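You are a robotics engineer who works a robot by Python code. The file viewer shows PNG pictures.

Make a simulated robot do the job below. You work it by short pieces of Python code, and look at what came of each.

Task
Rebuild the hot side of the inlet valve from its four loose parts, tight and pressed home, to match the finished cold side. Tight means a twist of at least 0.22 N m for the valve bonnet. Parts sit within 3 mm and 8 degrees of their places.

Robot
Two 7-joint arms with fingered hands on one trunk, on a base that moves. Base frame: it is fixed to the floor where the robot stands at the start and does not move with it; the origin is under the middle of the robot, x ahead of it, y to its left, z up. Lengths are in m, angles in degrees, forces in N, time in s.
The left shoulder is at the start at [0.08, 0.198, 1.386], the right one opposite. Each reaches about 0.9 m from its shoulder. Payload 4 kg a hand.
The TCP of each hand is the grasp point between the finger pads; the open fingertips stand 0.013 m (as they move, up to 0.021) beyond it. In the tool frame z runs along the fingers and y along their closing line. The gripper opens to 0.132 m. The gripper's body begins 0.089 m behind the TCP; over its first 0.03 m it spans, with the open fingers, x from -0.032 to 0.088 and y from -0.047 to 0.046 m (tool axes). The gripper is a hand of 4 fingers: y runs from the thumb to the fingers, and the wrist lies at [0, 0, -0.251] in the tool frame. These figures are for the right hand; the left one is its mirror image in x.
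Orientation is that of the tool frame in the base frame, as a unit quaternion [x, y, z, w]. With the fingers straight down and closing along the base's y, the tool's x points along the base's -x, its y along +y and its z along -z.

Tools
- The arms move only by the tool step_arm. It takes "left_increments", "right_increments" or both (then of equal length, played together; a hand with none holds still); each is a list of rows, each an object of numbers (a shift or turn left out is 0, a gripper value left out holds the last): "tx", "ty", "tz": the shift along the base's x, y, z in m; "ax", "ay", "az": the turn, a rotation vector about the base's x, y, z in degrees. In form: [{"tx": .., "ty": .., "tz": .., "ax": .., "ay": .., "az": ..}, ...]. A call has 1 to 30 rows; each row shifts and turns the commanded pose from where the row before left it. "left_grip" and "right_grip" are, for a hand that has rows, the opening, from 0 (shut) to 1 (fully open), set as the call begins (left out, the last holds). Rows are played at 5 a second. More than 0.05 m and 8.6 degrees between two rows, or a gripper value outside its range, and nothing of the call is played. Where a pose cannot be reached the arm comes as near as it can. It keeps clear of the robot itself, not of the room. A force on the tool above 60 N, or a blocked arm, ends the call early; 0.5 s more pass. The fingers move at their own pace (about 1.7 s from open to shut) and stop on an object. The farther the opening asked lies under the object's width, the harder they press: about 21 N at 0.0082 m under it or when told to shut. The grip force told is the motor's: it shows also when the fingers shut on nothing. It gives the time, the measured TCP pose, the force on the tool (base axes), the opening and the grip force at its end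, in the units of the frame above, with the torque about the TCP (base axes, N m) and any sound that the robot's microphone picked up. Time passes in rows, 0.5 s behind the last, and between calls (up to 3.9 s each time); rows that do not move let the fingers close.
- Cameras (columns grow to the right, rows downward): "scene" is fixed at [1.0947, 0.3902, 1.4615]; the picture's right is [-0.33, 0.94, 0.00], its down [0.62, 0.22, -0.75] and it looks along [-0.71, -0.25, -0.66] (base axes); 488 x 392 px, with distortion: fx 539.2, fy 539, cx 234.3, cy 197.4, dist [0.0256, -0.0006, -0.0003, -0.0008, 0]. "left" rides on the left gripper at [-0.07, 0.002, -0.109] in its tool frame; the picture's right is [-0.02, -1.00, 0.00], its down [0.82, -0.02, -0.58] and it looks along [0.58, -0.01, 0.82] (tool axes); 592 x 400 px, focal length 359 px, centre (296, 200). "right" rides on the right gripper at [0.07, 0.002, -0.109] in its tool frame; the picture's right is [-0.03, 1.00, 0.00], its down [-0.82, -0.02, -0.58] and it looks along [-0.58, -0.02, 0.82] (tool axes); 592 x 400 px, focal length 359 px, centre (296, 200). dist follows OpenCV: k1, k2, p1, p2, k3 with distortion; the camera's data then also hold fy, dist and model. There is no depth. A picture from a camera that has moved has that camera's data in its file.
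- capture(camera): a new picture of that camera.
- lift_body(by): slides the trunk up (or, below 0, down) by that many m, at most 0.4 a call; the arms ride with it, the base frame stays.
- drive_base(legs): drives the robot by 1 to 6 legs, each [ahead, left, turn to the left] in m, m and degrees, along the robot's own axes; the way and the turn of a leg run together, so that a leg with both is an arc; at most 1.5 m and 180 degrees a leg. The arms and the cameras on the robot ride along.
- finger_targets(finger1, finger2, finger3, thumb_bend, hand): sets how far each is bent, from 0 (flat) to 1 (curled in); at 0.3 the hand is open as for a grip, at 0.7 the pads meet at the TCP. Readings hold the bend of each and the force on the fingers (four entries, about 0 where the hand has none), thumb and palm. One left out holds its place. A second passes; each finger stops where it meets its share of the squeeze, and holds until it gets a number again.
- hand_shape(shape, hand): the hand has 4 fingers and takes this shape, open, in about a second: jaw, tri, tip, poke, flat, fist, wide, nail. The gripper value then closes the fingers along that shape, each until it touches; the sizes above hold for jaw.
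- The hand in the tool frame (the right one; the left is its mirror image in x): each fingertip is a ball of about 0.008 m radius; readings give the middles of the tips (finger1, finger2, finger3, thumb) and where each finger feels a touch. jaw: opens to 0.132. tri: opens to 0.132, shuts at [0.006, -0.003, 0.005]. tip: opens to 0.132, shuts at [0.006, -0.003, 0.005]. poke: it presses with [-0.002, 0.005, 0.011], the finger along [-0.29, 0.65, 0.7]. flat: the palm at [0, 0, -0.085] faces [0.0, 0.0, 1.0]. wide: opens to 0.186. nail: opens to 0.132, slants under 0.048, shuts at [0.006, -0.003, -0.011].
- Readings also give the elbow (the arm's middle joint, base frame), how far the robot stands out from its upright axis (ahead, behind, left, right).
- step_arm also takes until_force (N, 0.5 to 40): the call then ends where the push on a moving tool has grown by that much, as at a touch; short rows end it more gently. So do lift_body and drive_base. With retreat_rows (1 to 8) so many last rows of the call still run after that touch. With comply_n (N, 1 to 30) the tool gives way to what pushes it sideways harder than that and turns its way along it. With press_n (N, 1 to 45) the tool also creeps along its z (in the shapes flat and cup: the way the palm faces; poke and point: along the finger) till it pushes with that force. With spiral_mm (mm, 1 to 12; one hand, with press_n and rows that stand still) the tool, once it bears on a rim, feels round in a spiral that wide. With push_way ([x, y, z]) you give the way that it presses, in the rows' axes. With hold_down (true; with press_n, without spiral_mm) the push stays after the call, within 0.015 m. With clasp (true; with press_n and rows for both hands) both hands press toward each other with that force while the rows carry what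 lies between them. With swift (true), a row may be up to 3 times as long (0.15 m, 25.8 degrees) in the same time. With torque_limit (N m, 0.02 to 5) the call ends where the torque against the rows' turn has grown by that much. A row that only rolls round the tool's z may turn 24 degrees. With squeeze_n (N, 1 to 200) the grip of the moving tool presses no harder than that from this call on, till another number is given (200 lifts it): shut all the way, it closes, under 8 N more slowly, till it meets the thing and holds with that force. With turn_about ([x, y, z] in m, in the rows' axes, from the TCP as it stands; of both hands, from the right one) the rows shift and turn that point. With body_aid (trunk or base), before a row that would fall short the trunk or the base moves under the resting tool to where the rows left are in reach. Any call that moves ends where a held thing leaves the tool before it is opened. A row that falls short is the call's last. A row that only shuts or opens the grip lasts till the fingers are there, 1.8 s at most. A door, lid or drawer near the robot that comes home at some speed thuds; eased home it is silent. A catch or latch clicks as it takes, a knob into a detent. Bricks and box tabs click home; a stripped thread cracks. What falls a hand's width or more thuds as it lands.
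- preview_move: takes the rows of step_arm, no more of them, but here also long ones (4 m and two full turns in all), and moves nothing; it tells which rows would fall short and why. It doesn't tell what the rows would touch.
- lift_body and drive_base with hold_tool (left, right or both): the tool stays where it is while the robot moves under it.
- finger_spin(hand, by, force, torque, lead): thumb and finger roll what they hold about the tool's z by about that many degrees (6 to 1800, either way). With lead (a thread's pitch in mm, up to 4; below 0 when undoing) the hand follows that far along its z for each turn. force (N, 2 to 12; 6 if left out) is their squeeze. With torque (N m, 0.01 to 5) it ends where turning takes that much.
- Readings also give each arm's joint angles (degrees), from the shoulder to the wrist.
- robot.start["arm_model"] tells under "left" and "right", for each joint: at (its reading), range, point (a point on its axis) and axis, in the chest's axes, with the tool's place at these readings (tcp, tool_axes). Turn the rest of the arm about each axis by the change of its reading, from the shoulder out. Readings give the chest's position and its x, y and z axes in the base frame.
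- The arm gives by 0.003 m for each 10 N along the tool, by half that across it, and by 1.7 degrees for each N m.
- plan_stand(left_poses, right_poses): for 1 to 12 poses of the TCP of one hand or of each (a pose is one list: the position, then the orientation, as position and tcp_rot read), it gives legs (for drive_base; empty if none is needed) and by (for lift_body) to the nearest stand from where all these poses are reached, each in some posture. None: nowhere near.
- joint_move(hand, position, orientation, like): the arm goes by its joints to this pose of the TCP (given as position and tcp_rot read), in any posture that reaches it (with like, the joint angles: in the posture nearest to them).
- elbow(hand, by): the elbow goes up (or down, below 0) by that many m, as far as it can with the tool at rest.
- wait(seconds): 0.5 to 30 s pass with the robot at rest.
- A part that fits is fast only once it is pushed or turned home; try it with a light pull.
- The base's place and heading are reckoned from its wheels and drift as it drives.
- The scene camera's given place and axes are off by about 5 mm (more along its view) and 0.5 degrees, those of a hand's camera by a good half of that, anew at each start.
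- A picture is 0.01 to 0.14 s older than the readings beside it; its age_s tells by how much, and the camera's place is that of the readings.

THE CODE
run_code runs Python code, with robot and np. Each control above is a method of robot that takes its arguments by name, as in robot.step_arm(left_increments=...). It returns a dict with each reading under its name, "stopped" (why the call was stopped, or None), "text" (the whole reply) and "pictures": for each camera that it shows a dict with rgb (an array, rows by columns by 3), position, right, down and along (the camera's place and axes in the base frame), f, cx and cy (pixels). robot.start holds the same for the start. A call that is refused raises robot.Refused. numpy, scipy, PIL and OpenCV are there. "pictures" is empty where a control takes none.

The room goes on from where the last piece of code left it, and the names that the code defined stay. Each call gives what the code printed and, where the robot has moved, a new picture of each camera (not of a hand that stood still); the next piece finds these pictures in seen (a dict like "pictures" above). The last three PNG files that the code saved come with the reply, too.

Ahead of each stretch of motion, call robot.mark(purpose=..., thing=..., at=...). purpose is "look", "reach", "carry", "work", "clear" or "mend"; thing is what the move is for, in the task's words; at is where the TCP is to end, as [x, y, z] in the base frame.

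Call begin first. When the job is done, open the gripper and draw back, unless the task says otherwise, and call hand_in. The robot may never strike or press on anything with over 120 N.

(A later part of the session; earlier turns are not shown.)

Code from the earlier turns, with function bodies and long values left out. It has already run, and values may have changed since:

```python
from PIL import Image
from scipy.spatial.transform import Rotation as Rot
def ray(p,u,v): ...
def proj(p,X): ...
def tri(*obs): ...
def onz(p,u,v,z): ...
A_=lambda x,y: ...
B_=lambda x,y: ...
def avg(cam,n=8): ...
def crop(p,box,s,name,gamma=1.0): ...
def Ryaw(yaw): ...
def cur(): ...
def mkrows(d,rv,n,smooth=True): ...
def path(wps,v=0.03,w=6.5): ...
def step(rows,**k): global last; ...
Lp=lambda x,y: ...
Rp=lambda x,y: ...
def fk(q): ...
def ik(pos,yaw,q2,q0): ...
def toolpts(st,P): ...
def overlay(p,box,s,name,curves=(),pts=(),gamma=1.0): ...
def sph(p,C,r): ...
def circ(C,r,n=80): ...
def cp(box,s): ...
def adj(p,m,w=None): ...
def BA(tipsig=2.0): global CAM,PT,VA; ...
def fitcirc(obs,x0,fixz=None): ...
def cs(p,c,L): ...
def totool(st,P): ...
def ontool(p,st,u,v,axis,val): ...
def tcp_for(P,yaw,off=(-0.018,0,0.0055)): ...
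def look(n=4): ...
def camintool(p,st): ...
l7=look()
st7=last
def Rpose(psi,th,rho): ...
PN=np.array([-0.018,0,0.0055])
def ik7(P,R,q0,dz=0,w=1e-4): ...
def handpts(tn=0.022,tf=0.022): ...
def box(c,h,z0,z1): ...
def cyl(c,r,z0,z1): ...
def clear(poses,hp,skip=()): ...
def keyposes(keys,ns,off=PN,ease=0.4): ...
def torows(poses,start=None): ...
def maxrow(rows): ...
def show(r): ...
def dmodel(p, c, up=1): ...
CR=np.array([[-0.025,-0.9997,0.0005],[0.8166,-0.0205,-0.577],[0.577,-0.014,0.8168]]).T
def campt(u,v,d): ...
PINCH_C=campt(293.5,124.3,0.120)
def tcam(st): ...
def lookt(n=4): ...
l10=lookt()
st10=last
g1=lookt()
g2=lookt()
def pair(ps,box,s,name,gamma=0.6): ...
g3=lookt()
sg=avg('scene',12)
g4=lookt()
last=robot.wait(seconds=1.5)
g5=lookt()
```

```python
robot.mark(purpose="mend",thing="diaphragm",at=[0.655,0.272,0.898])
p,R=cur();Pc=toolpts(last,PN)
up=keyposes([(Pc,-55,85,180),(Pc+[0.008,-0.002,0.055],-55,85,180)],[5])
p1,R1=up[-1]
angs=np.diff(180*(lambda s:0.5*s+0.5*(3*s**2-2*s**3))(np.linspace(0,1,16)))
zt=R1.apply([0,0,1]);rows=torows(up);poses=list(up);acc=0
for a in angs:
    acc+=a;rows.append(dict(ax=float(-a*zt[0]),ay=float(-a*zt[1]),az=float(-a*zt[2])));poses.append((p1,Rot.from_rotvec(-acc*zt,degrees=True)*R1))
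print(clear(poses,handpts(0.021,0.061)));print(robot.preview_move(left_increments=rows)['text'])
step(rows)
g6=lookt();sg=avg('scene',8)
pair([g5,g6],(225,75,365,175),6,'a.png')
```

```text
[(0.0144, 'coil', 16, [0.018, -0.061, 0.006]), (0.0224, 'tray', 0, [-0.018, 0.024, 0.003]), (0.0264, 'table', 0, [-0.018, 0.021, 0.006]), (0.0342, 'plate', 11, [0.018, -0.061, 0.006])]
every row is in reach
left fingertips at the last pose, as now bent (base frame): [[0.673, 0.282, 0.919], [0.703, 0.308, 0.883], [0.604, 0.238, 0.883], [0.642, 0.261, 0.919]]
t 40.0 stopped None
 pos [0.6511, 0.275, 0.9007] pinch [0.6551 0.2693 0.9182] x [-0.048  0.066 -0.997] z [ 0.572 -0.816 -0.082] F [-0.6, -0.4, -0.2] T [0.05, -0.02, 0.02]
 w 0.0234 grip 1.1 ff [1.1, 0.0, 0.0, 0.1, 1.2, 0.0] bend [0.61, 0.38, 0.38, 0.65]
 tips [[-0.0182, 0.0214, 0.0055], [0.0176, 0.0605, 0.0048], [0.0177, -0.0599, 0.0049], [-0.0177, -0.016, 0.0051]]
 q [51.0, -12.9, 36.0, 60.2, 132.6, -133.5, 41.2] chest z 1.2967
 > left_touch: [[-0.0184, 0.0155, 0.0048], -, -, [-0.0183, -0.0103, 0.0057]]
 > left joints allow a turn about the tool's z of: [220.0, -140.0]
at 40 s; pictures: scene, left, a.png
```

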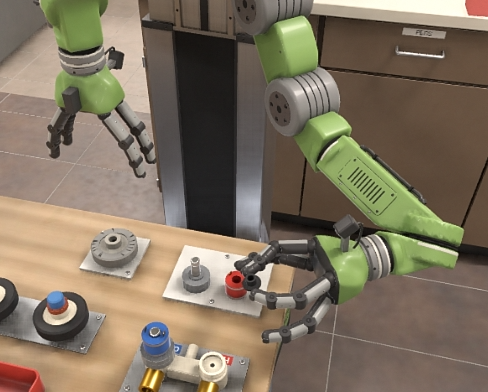

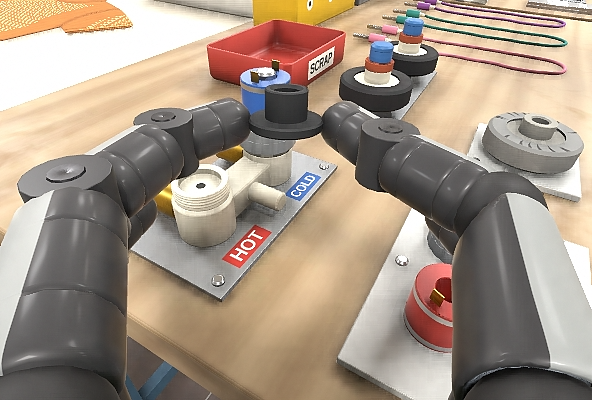

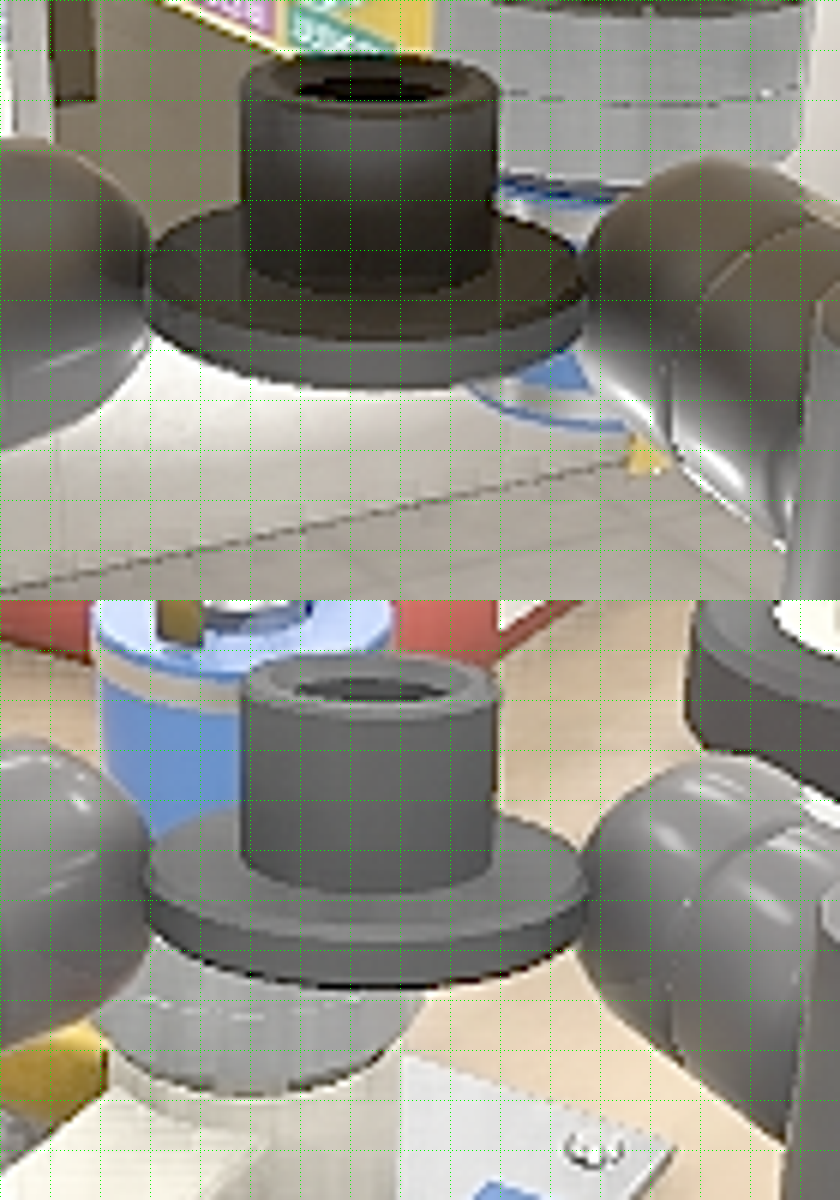

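```python
st_g6=last
t7=tcam(st7);t7['rgb']=l7['rgb']
H2=np.array([0.7412,0.245,0.844])
L=[(0.844,0.017),(0.844,0.0135),(0.840,0.0135),(0.84,0.0028)]
overlay(t7,(155,0,265,85),9,'a.png',cs(t7,H2,L),gamma=2)
overlay(g6,(155,150,255,255),9,'b.png',cs(g6,H2,L),gamma=2)
t5=tcam(st10);
overlay(g5,(360,40,470,130),9,'c.png',cs(g5,H2,[(0.844,0.017),(0.832,0.017),(0.832,0.02)]),gamma=1)
```

```text
at 40 s; pictures: a.png, b.png, c.png
```

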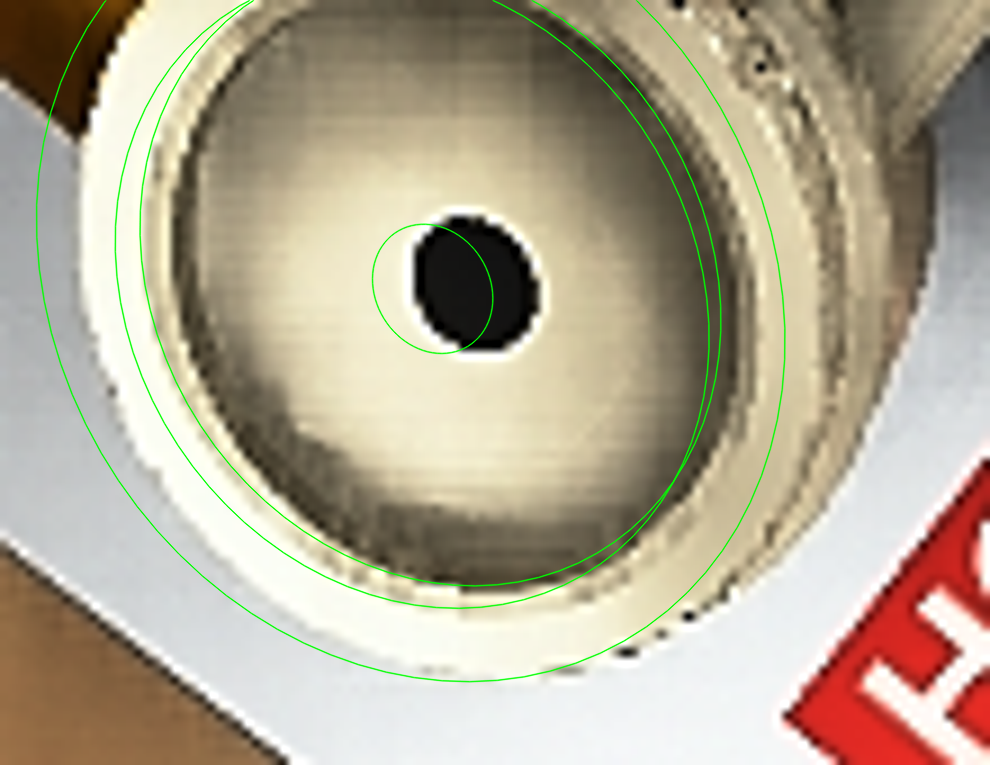

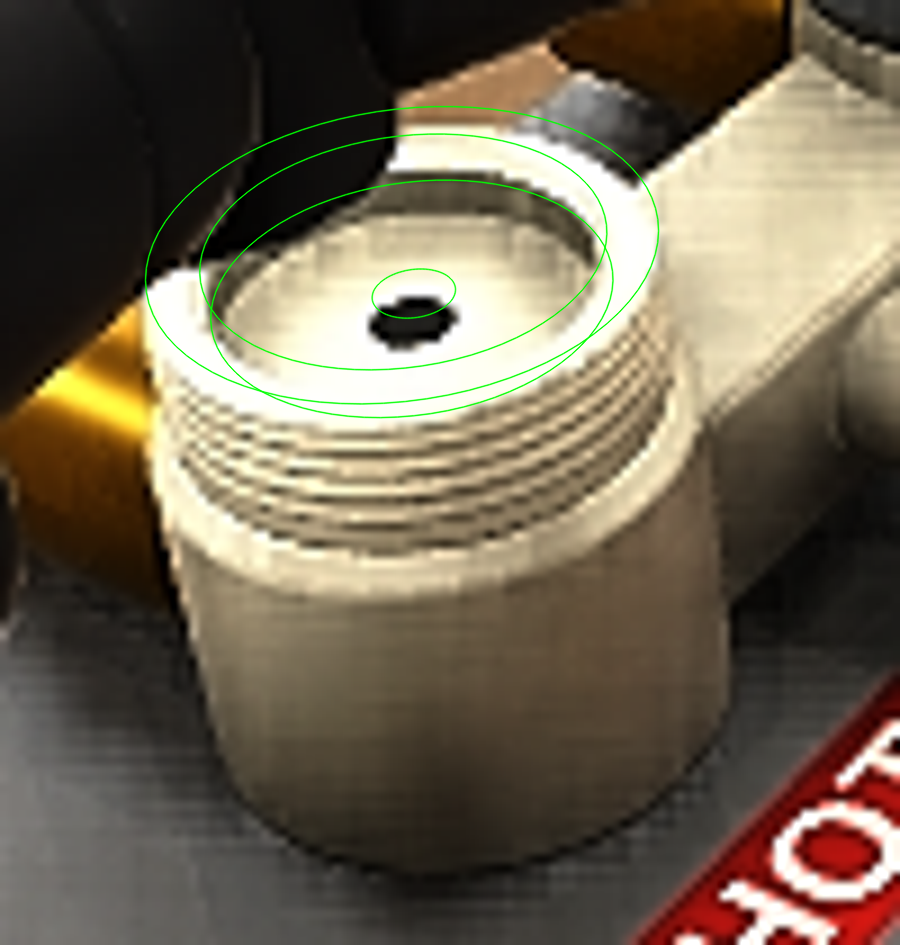

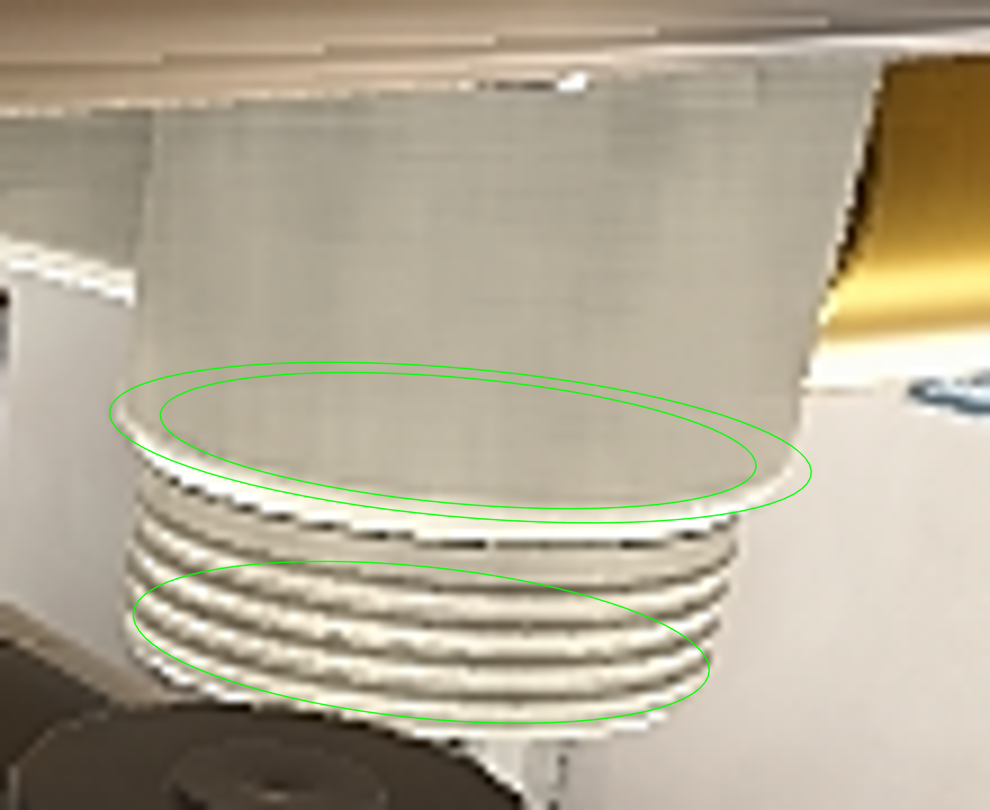

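```python
DC=PN+CR@(campt(285.9,123.8,0.120)-PINCH_C);print(DC)
robot.mark(purpose="carry",thing="diaphragm",at=[0.738,0.247,0.835])
Pc=toolpts(last,DC);Ht=np.array([0.7405,0.2443,0.866])
ps=keyposes([(Pc,-55,85,0),(Ht+[-0.008,0.003,0.032],-55,84,0),(Ht+[0,0,0.015],-55,84,0),(Ht,-55,84,0)],[6,2,3],off=DC,ease=0.15)
print(clear(ps,handpts(0.021,0.061)))
step(torows(ps))
h1=lookt();sth1=last;sh=adj(avg('scene',12),CAM[2])
Hn=np.array([0.7405,0.2443,0.844])
overlay(h1,(215,70,365,240),6,'a.png',cs(h1,Hn,L),gamma=1.2)
overlay(sh,(185,325,245,392),14,'b.png',cs(sh,Hn,L[:1])+dmodel(sh,toolpts(last,DC)),gamma=0.8)
```

```text
[-0.0181  0.0025  0.0056]
[(0.0118, 'brass', 10, [0.018, 0.061, 0.006]), (0.0119, 'hot', 10, [-0.018, 0.021, 0.006]), (0.013, 'nip', 10, [0.018, -0.061, 0.006]), (0.0151, 'plate', 10, [0.018, 0.061, 0.006])]
t 42.7 stopped None
 pos [0.7343, 0.2483, 0.8489] pinch [0.7386 0.2422 0.8662] x [-0.063  0.09  -0.994] z [ 0.572 -0.813 -0.11 ] F [-0.3, 0.1, -0.6] T [0.05, 0.01, -0.05]
 w 0.0234 grip 0.8 ff [1.2, 0.0, 0.1, 0.0, 1.1, 0.1] bend [0.61, 0.38, 0.38, 0.65]
 tips [[-0.0182, 0.0214, 0.0055], [0.0176, 0.0605, 0.0048], [0.0177, -0.0599, 0.0049], [-0.0177, -0.016, 0.0051]]
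 q [39.4, 2.9, 23.9, 47.4, 119.9, -113.1, 20.7] chest z 1.2976
 > left_touch: [[-0.018, 0.0148, 0.0041], -, -, [-0.0178, -0.0095, 0.0054]]
 > left joints allow a turn about the tool's z of: [190.0, -160.0]
at 43 s; pictures: scene, left, a.png, b.png
```

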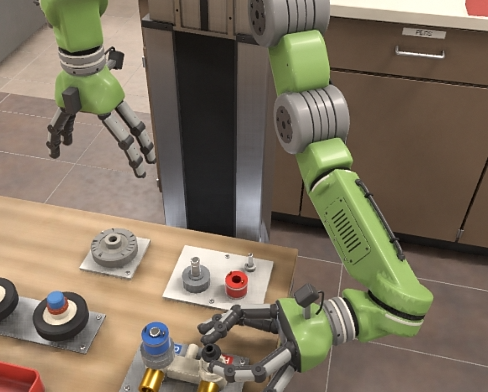

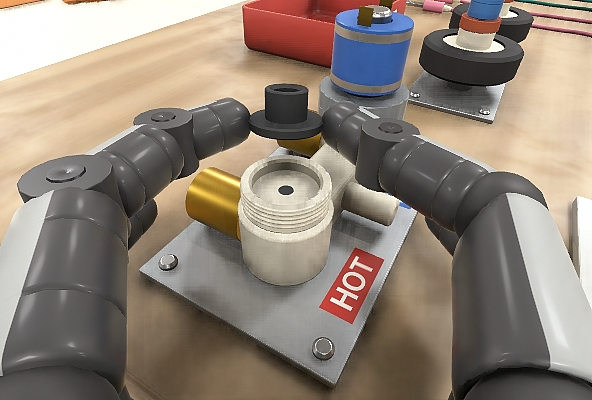

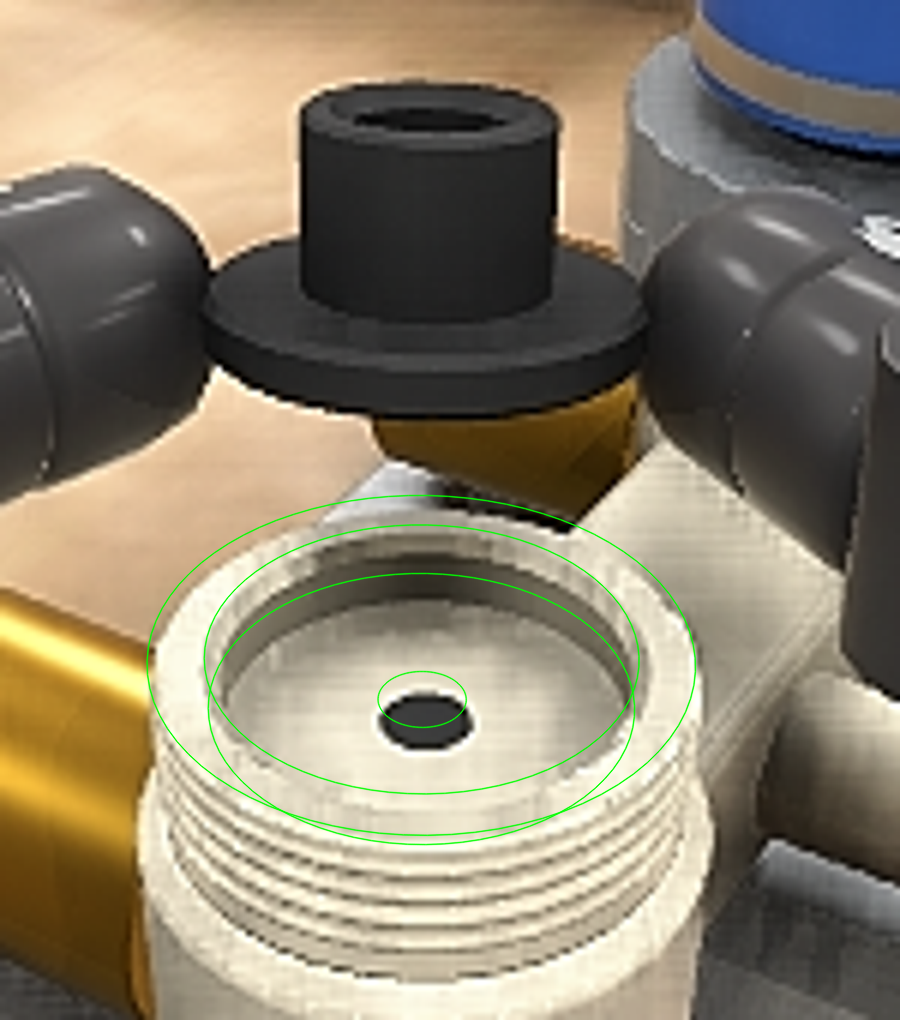

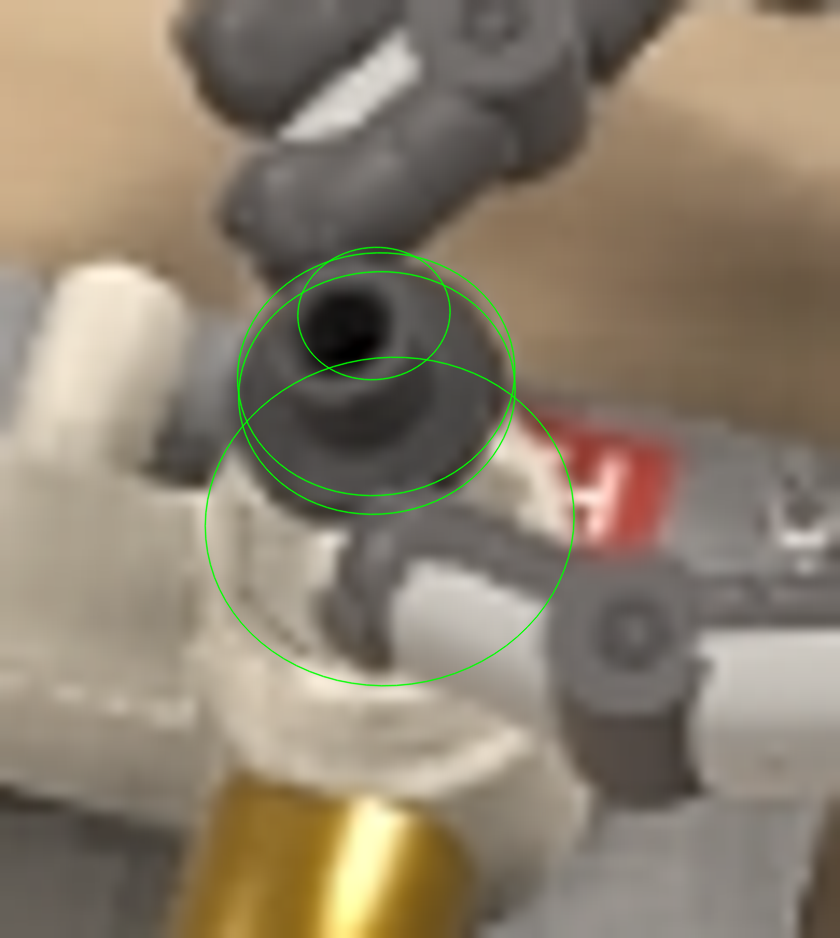

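```python
rows=mkrows(np.array([-0.0005,0.0008,-0.0115]),np.zeros(3),3,False)+[dict(tz=-0.0012)]*3
step(rows,until_force=2)
h2=lookt();sth2=last;sh=adj(avg('scene',12),CAM[2])
Hn=np.array([0.7400,0.2446,0.8431]);L=[(0.8431,0.017),(0.8431,0.0135),(0.839,0.013),(0.839,0.0028)]
overlay(h2,(215,70,365,200),7,'a.png',cs(h2,Hn,L),gamma=1.0)
overlay(sh,(185,335,245,392),14,'b.png',cs(sh,Hn,L[:1])+dmodel(sh,toolpts(last,DC))[:2],gamma=0.8)
```

```text
t 44.4 stopped None
 pos [0.734, 0.2512, 0.8339] pinch [0.7383 0.2451 0.8512] x [-0.062  0.091 -0.994] z [ 0.571 -0.813 -0.111] F [0.4, -0.1, 0.5] T [-0.02, -0.01, -0.02]
 w 0.0234 grip 0.9 ff [1.2, 0.0, 0.0, 0.1, 1.1, 0.0] bend [0.61, 0.38, 0.38, 0.65]
 tips [[-0.0182, 0.0214, 0.0055], [0.0176, 0.0605, 0.0048], [0.0177, -0.0599, 0.0049], [-0.0177, -0.016, 0.0051]]
 q [39.6, 5.6, 21.2, 44.3, 119.4, -112.7, 17.4] chest z 1.2976
 > left_touch: [[-0.0178, 0.0153, 0.0053], -, -, [-0.0179, -0.0095, 0.0053]]
 > left joints allow a turn about the tool's z of: [190.0, -170.0]
at 44 s; pictures: scene, left, a.png, b.png
```

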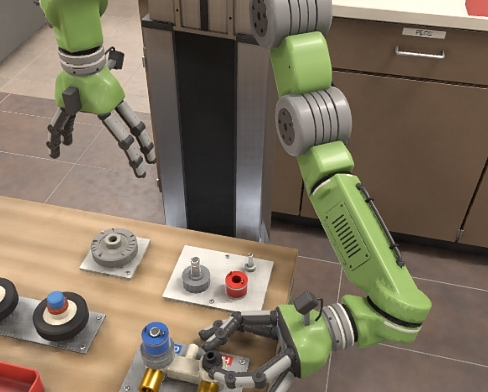

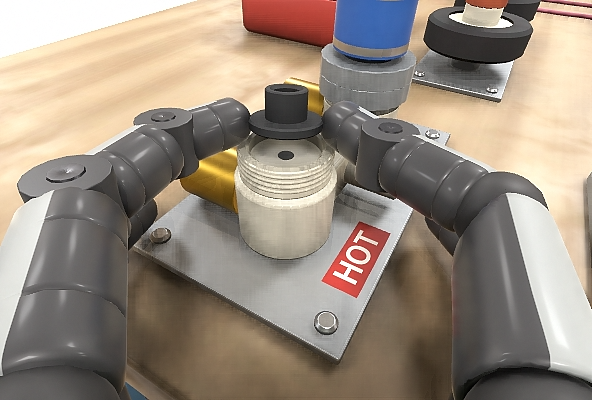

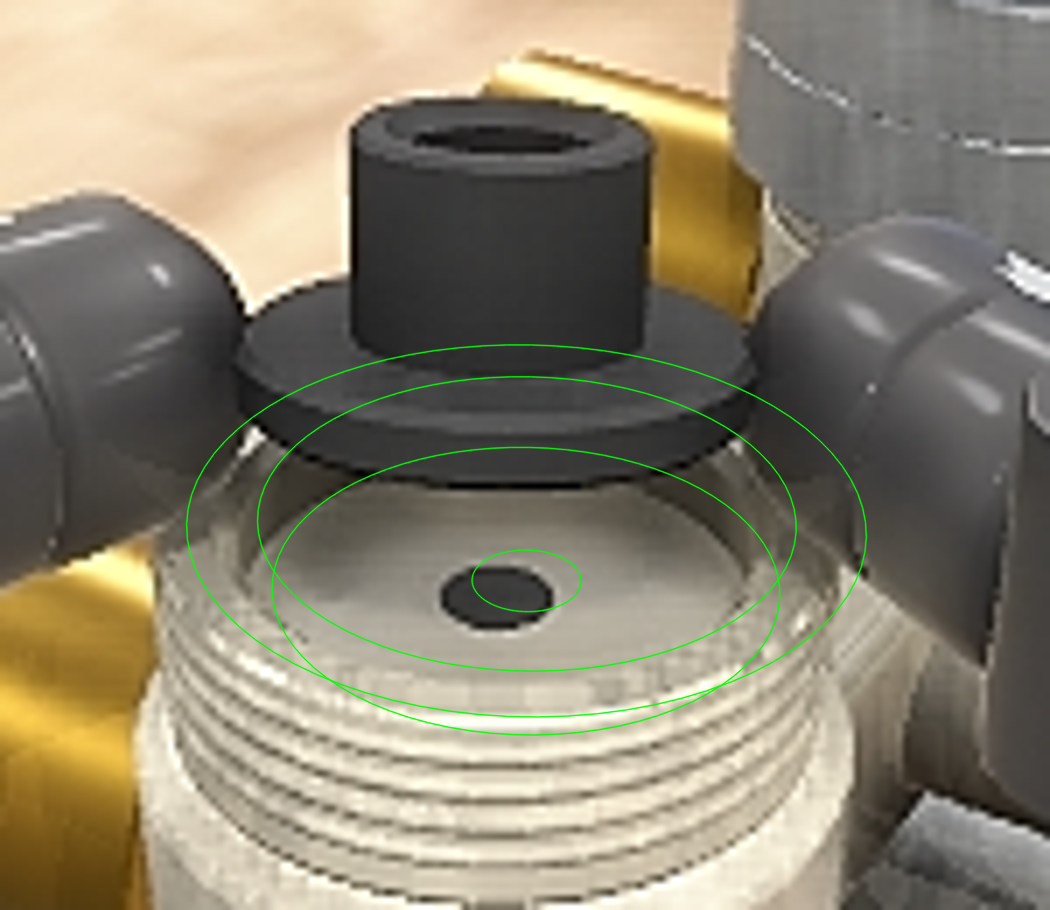

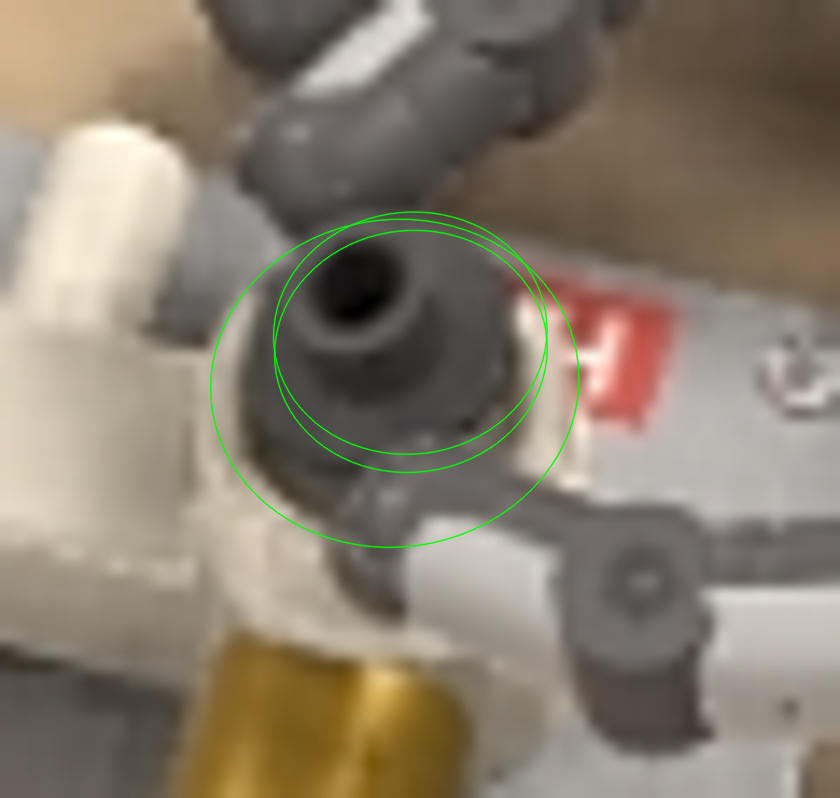

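```python
step([dict(),dict()],left_grip=0.8,squeeze_n=200)
h3=lookt();sh=adj(avg('scene',12),CAM[2])
overlay(h3,(215,70,365,200),7,'a.png',gamma=0.8)
overlay(sh,(185,335,245,392),14,'b.png',gamma=0.8)
```

```text
t 47.9 stopped None
 pos [0.7336, 0.2511, 0.8339] pinch [0.7379 0.245  0.8512] x [-0.063  0.092 -0.994] z [ 0.569 -0.815 -0.112] F [0.1, 0.1, -0.5] T [-0.03, 0.02, 0.01]
 w 0.1073 grip 0.1 ff [0.0, 0.1, 0.0, 0.1, 0.0, 0.1] bend [0.38, 0.38, 0.38, 0.37]
 tips [[-0.0177, 0.0605, 0.0055], [0.0176, 0.0605, 0.0048], [0.0182, -0.0605, 0.0054], [-0.0189, -0.0608, 0.0053]]
 q [39.6, 5.4, 21.3, 44.4, 119.4, -112.8, 17.5] chest z 1.2976
 > left_mean force: [-0.08, 0.05, -0.11]
 > left joints allow a turn about the tool's z of: [190.0, -170.0]
at 48 s; pictures: scene, left, a.png, b.png
```

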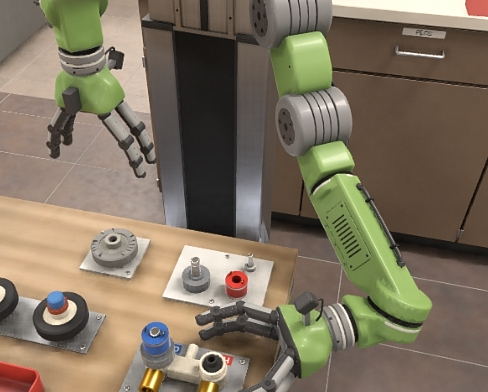

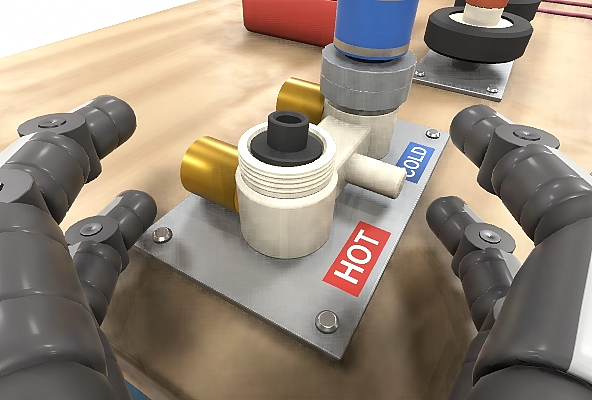

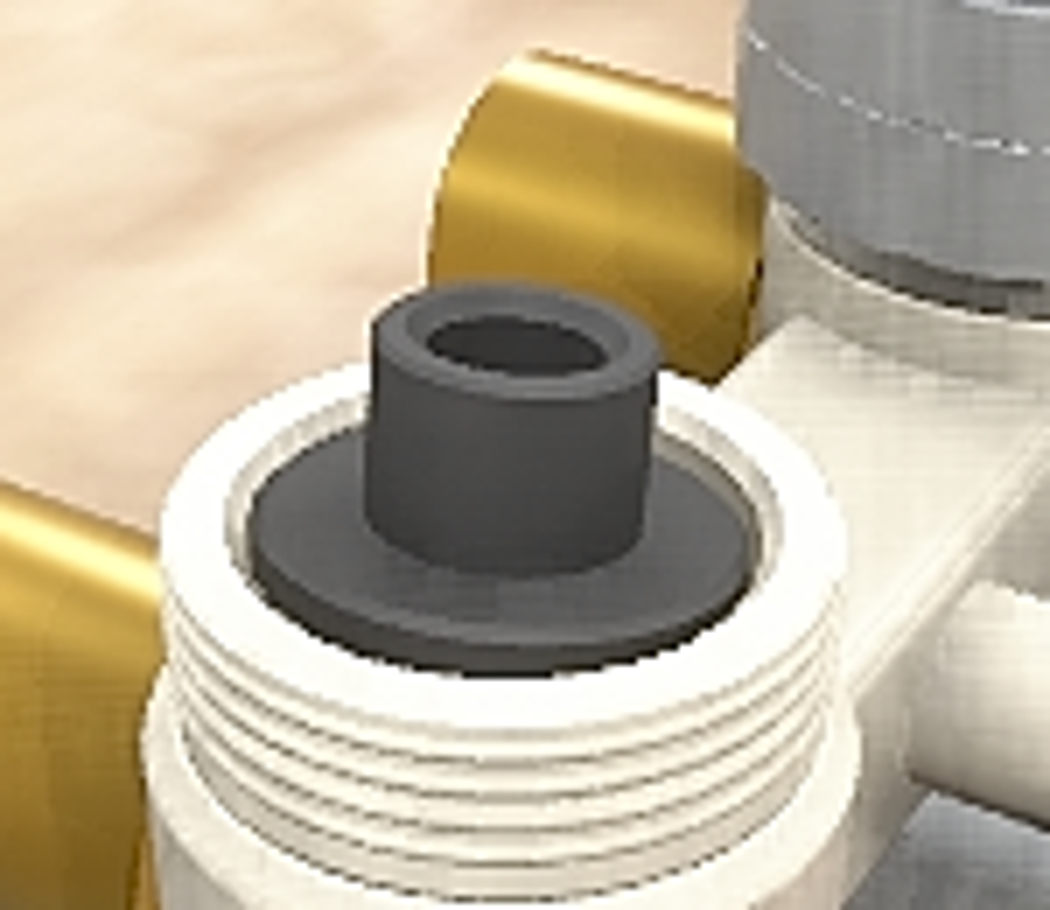

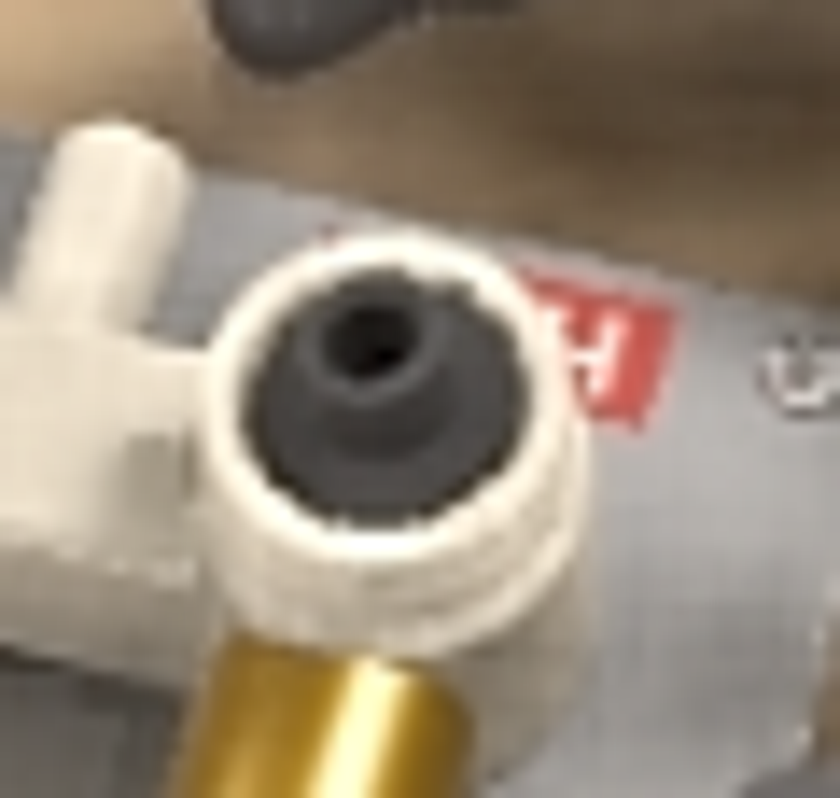

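```python
robot.mark(purpose="clear",thing="diaphragm",at=[0.734,0.251,0.914])
last=robot.lift_body(by=0.08);show(last)
robot.mark(purpose="work",thing="diaphragm",at=[0.729,0.259,0.865])
Pc=toolpts(last,PN);Ht=np.array([0.7400,0.2450,0.872])
ps=keyposes([(Pc,-55,84,0),(Ht+[0,0,0.012],-55,0,0),(Ht,-55,0,0)],[15,2],ease=0.3)
print(maxrow(torows(ps)),clear(ps,handpts(0.061,0.061)),robot.preview_move(left_increments=torows(ps))['text'].split('\n')[0])
step(torows(ps),left_grip=0.0)
h4=lookt();sth4=last
overlay(h4,(215,40,375,180),7,'a.png',cs(h4,Hn,L[:2]),gamma=0.8)
```

```text
t 49.4 stopped None
 pos [0.7341, 0.2508, 0.9129] pinch [0.7384 0.2447 0.9302] x [-0.064  0.091 -0.994] z [ 0.57  -0.814 -0.111] F [0.2, -0.2, -0.1] T [0.02, -0.01, -0.02]
 w 0.1073 grip 0.1 ff [0.0, 0.0, 0.0, 0.1, 0.1, 0.0] bend [0.38, 0.38, 0.38, 0.37]
 tips [[-0.0177, 0.0605, 0.0055], [0.0176, 0.0605, 0.0048], [0.0182, -0.0605, 0.0054], [-0.0189, -0.0608, 0.0053]]
 q [39.6, 5.2, 21.1, 45.7, 119.5, -112.9, 18.4] chest z 1.373
(np.float64(0.006000000000000005), np.float64(6.436266666666663)) [(0.0359, 'brass', 16, [-0.018, 0.061, 0.006]), (0.0413, 'hot', 16, [-0.018, 0.061, 0.006]), (0.0424, 'nip', 16, [-0.018, -0.061, 0.006]), (0.0429, 'cold', 16, [-0.018, -0.06, -0.019])] every row is in reach
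t 53.2 stopped None
 pos [0.7299, 0.2589, 0.8791] pinch [0.7402 0.2441 0.8737] x [-0.572  0.82  -0.008] z [ 0.003 -0.008 -1.   ] F [0.6, 0.9, -0.1] T [0.03, 0.0, -0.01]
 w 0.0048 grip 0.1 ff [0.0, 0.0, 0.1, 0.0, 0.0, 0.0] bend [0.69, 0.69, 0.69, 0.67]
 tips [[-0.0183, 0.0093, 0.0042], [0.0184, 0.0089, 0.005], [0.0184, -0.0095, 0.0056], [-0.0179, -0.0124, 0.0056]]
 q [7.7, 0.8, 43.0, 57.1, 44.6, -125.7, 71.5] chest z 1.3729
 > left joints allow a turn about the tool's z of: [250.0, -110.0]
at 53 s; pictures: scene, right, left, a.png
```

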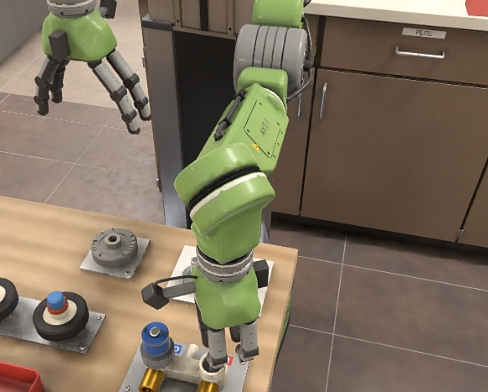

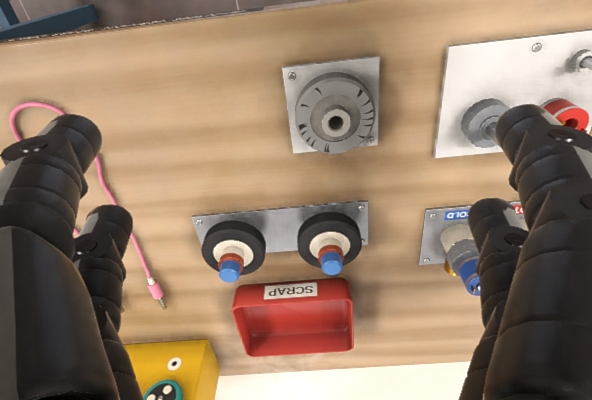

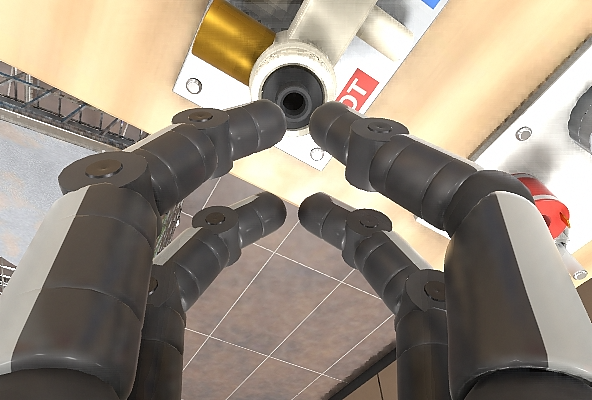

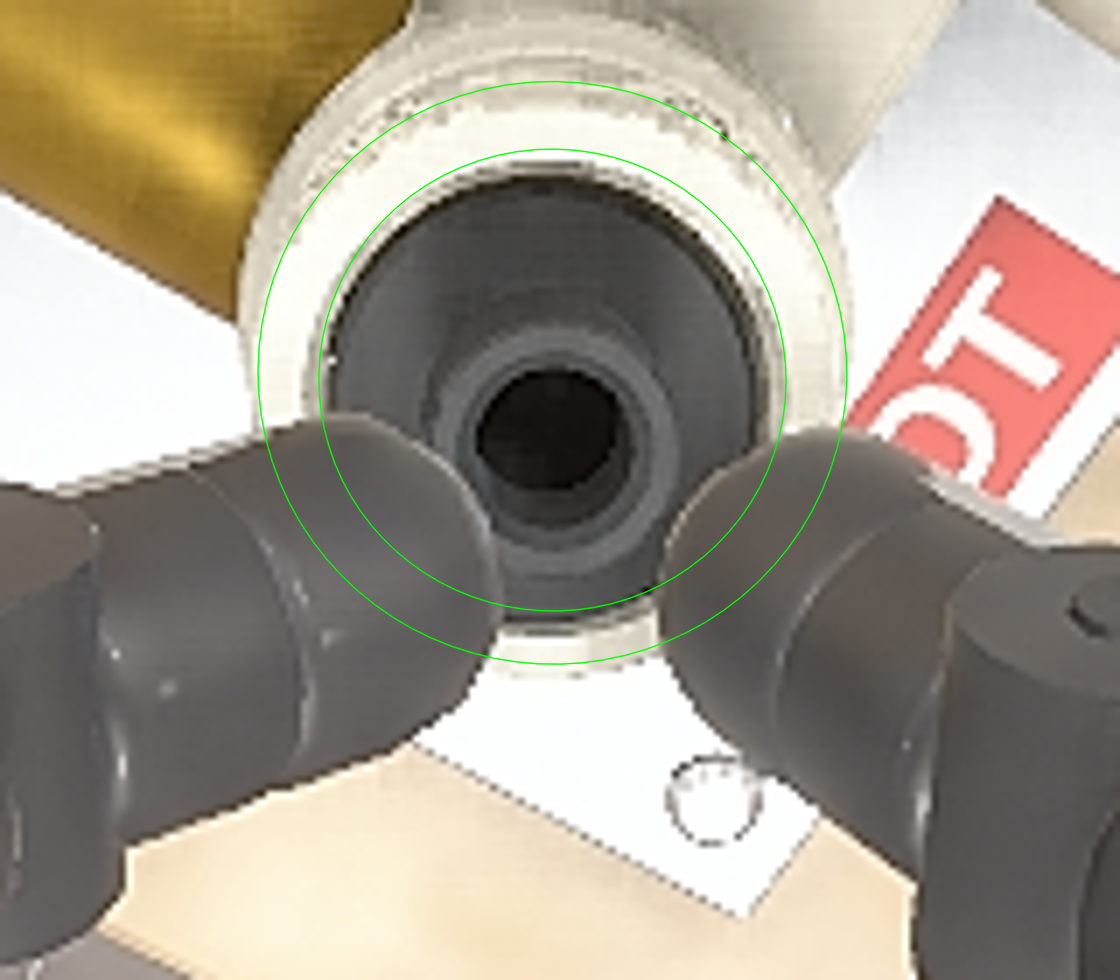

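```python
rows=mkrows(np.array([-0.0011,0.0032,-0.009]),np.zeros(3),3,False)+[dict(tz=-0.001)]*8
step(rows,until_force=4)
h5=lookt();sth5=last
overlay(h5,(215,40,375,180),7,'a.png',cs(h5,Hn,L[:2]),gamma=0.8)
```

```text
t 56.0 stopped stopped in row 11 (left hand): the force on the tool changed by as much as was asked; the commanded pose now lies on the row's line, as far along as the tool got
 pos [0.7282, 0.2616, 0.8658] pinch [0.7385 0.2468 0.8604] x [-0.572  0.82  -0.008] z [ 0.003 -0.008 -1.   ] F [-0.9, -0.3, 1.3] T [-0.01, 0.0, 0.02]
 w 0.0001 grip 20.9 ff [0.0, 0.0, 0.0, 0.1, 0.0, 0.0] bend [0.72, 0.71, 0.71, 0.71]
 tips [[-0.0178, 0.0039, 0.0054], [0.0178, 0.0049, 0.0048], [0.0177, -0.0046, 0.0045], [-0.0185, -0.0056, 0.0036]]
 q [8.2, 1.2, 41.1, 56.9, 42.9, -122.7, 69.2] chest z 1.3729
 > left joints allow a turn about the tool's z of: [240.0, -110.0]
at 56 s; pictures: scene, left, a.png
```

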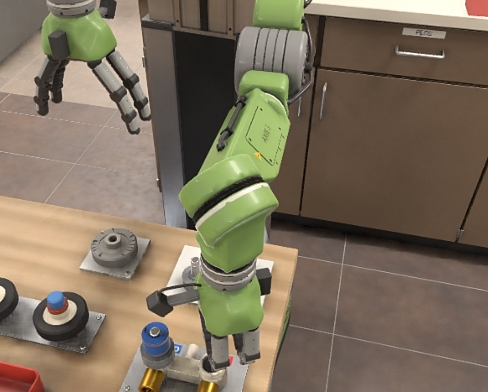

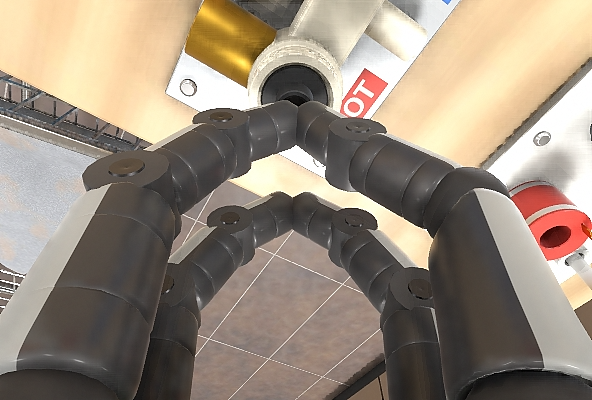

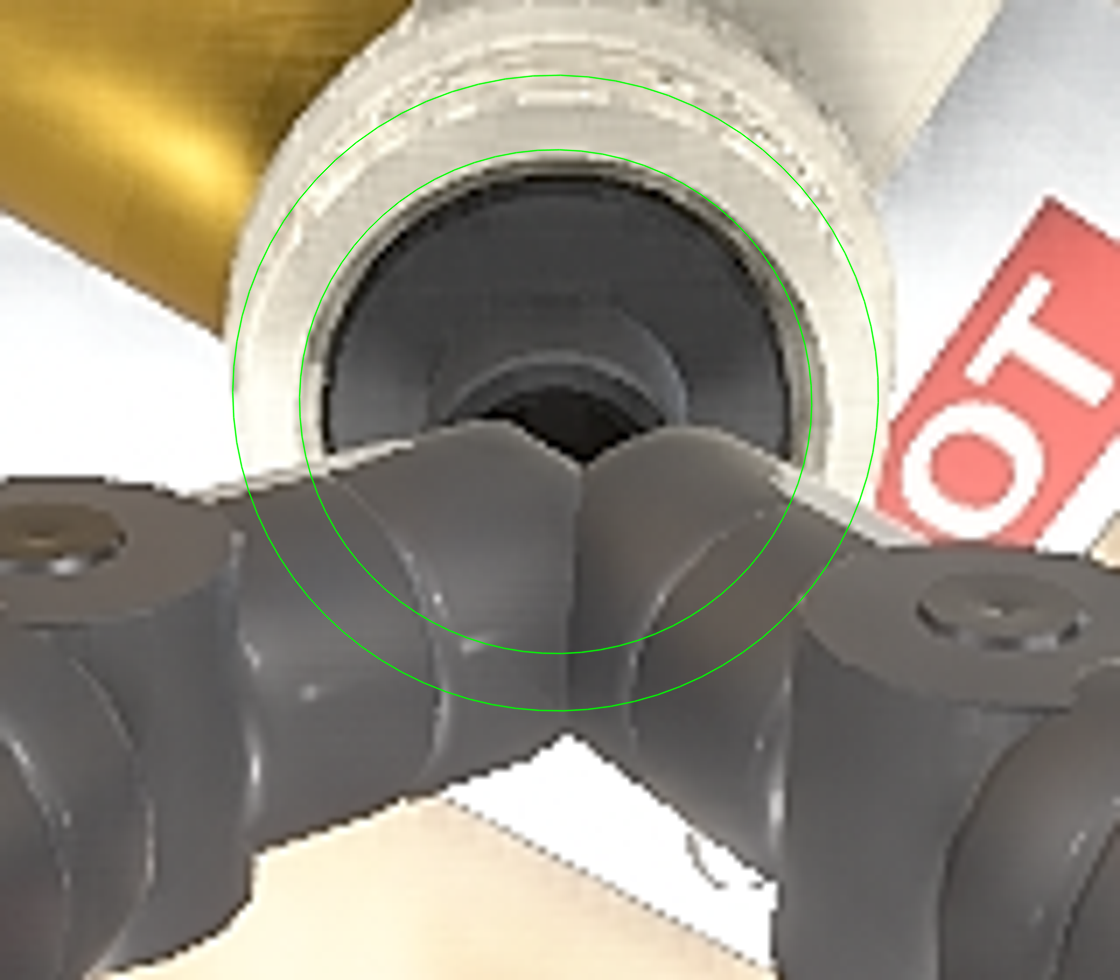

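```python
robot.mark(purpose="clear",thing="diaphragm",at=[0.729,0.26,0.885])
step([dict(tz=0.004),dict(tz=0.007),dict(tz=0.006),dict(tz=0.003)],left_grip=0.14)
h6=lookt();sth6=last
overlay(h6,(240,40,350,150),9,'a.png',cs(h6,Hn,L[:2]),gamma=0.6)
overlay(h4,(240,40,350,150),9,'b.png',gamma=0.6)
```

```text
t 57.5 stopped None
 pos [0.7266, 0.2624, 0.8856] pinch [0.7369 0.2476 0.8802] x [-0.572  0.82  -0.008] z [ 0.003 -0.008 -1.   ] F [-0.3, 0.0, -0.3] T [0.0, -0.02, 0.01]
 w 0.0181 grip 0.1 ff [0.0, 0.0, 0.1, 0.1, 0.1, 0.1] bend [0.65, 0.64, 0.65, 0.64]
 tips [[-0.018, 0.0164, 0.0047], [0.0179, 0.0171, 0.0058], [0.0194, -0.0172, 0.0049], [-0.0176, -0.0167, 0.0056]]
 q [8.2, -0.2, 44.9, 57.2, 45.5, -127.1, 71.9] chest z 1.3729
 > left joints allow a turn about the tool's z of: [250.0, -110.0]
at 58 s; pictures: scene, left, a.png, b.png
```

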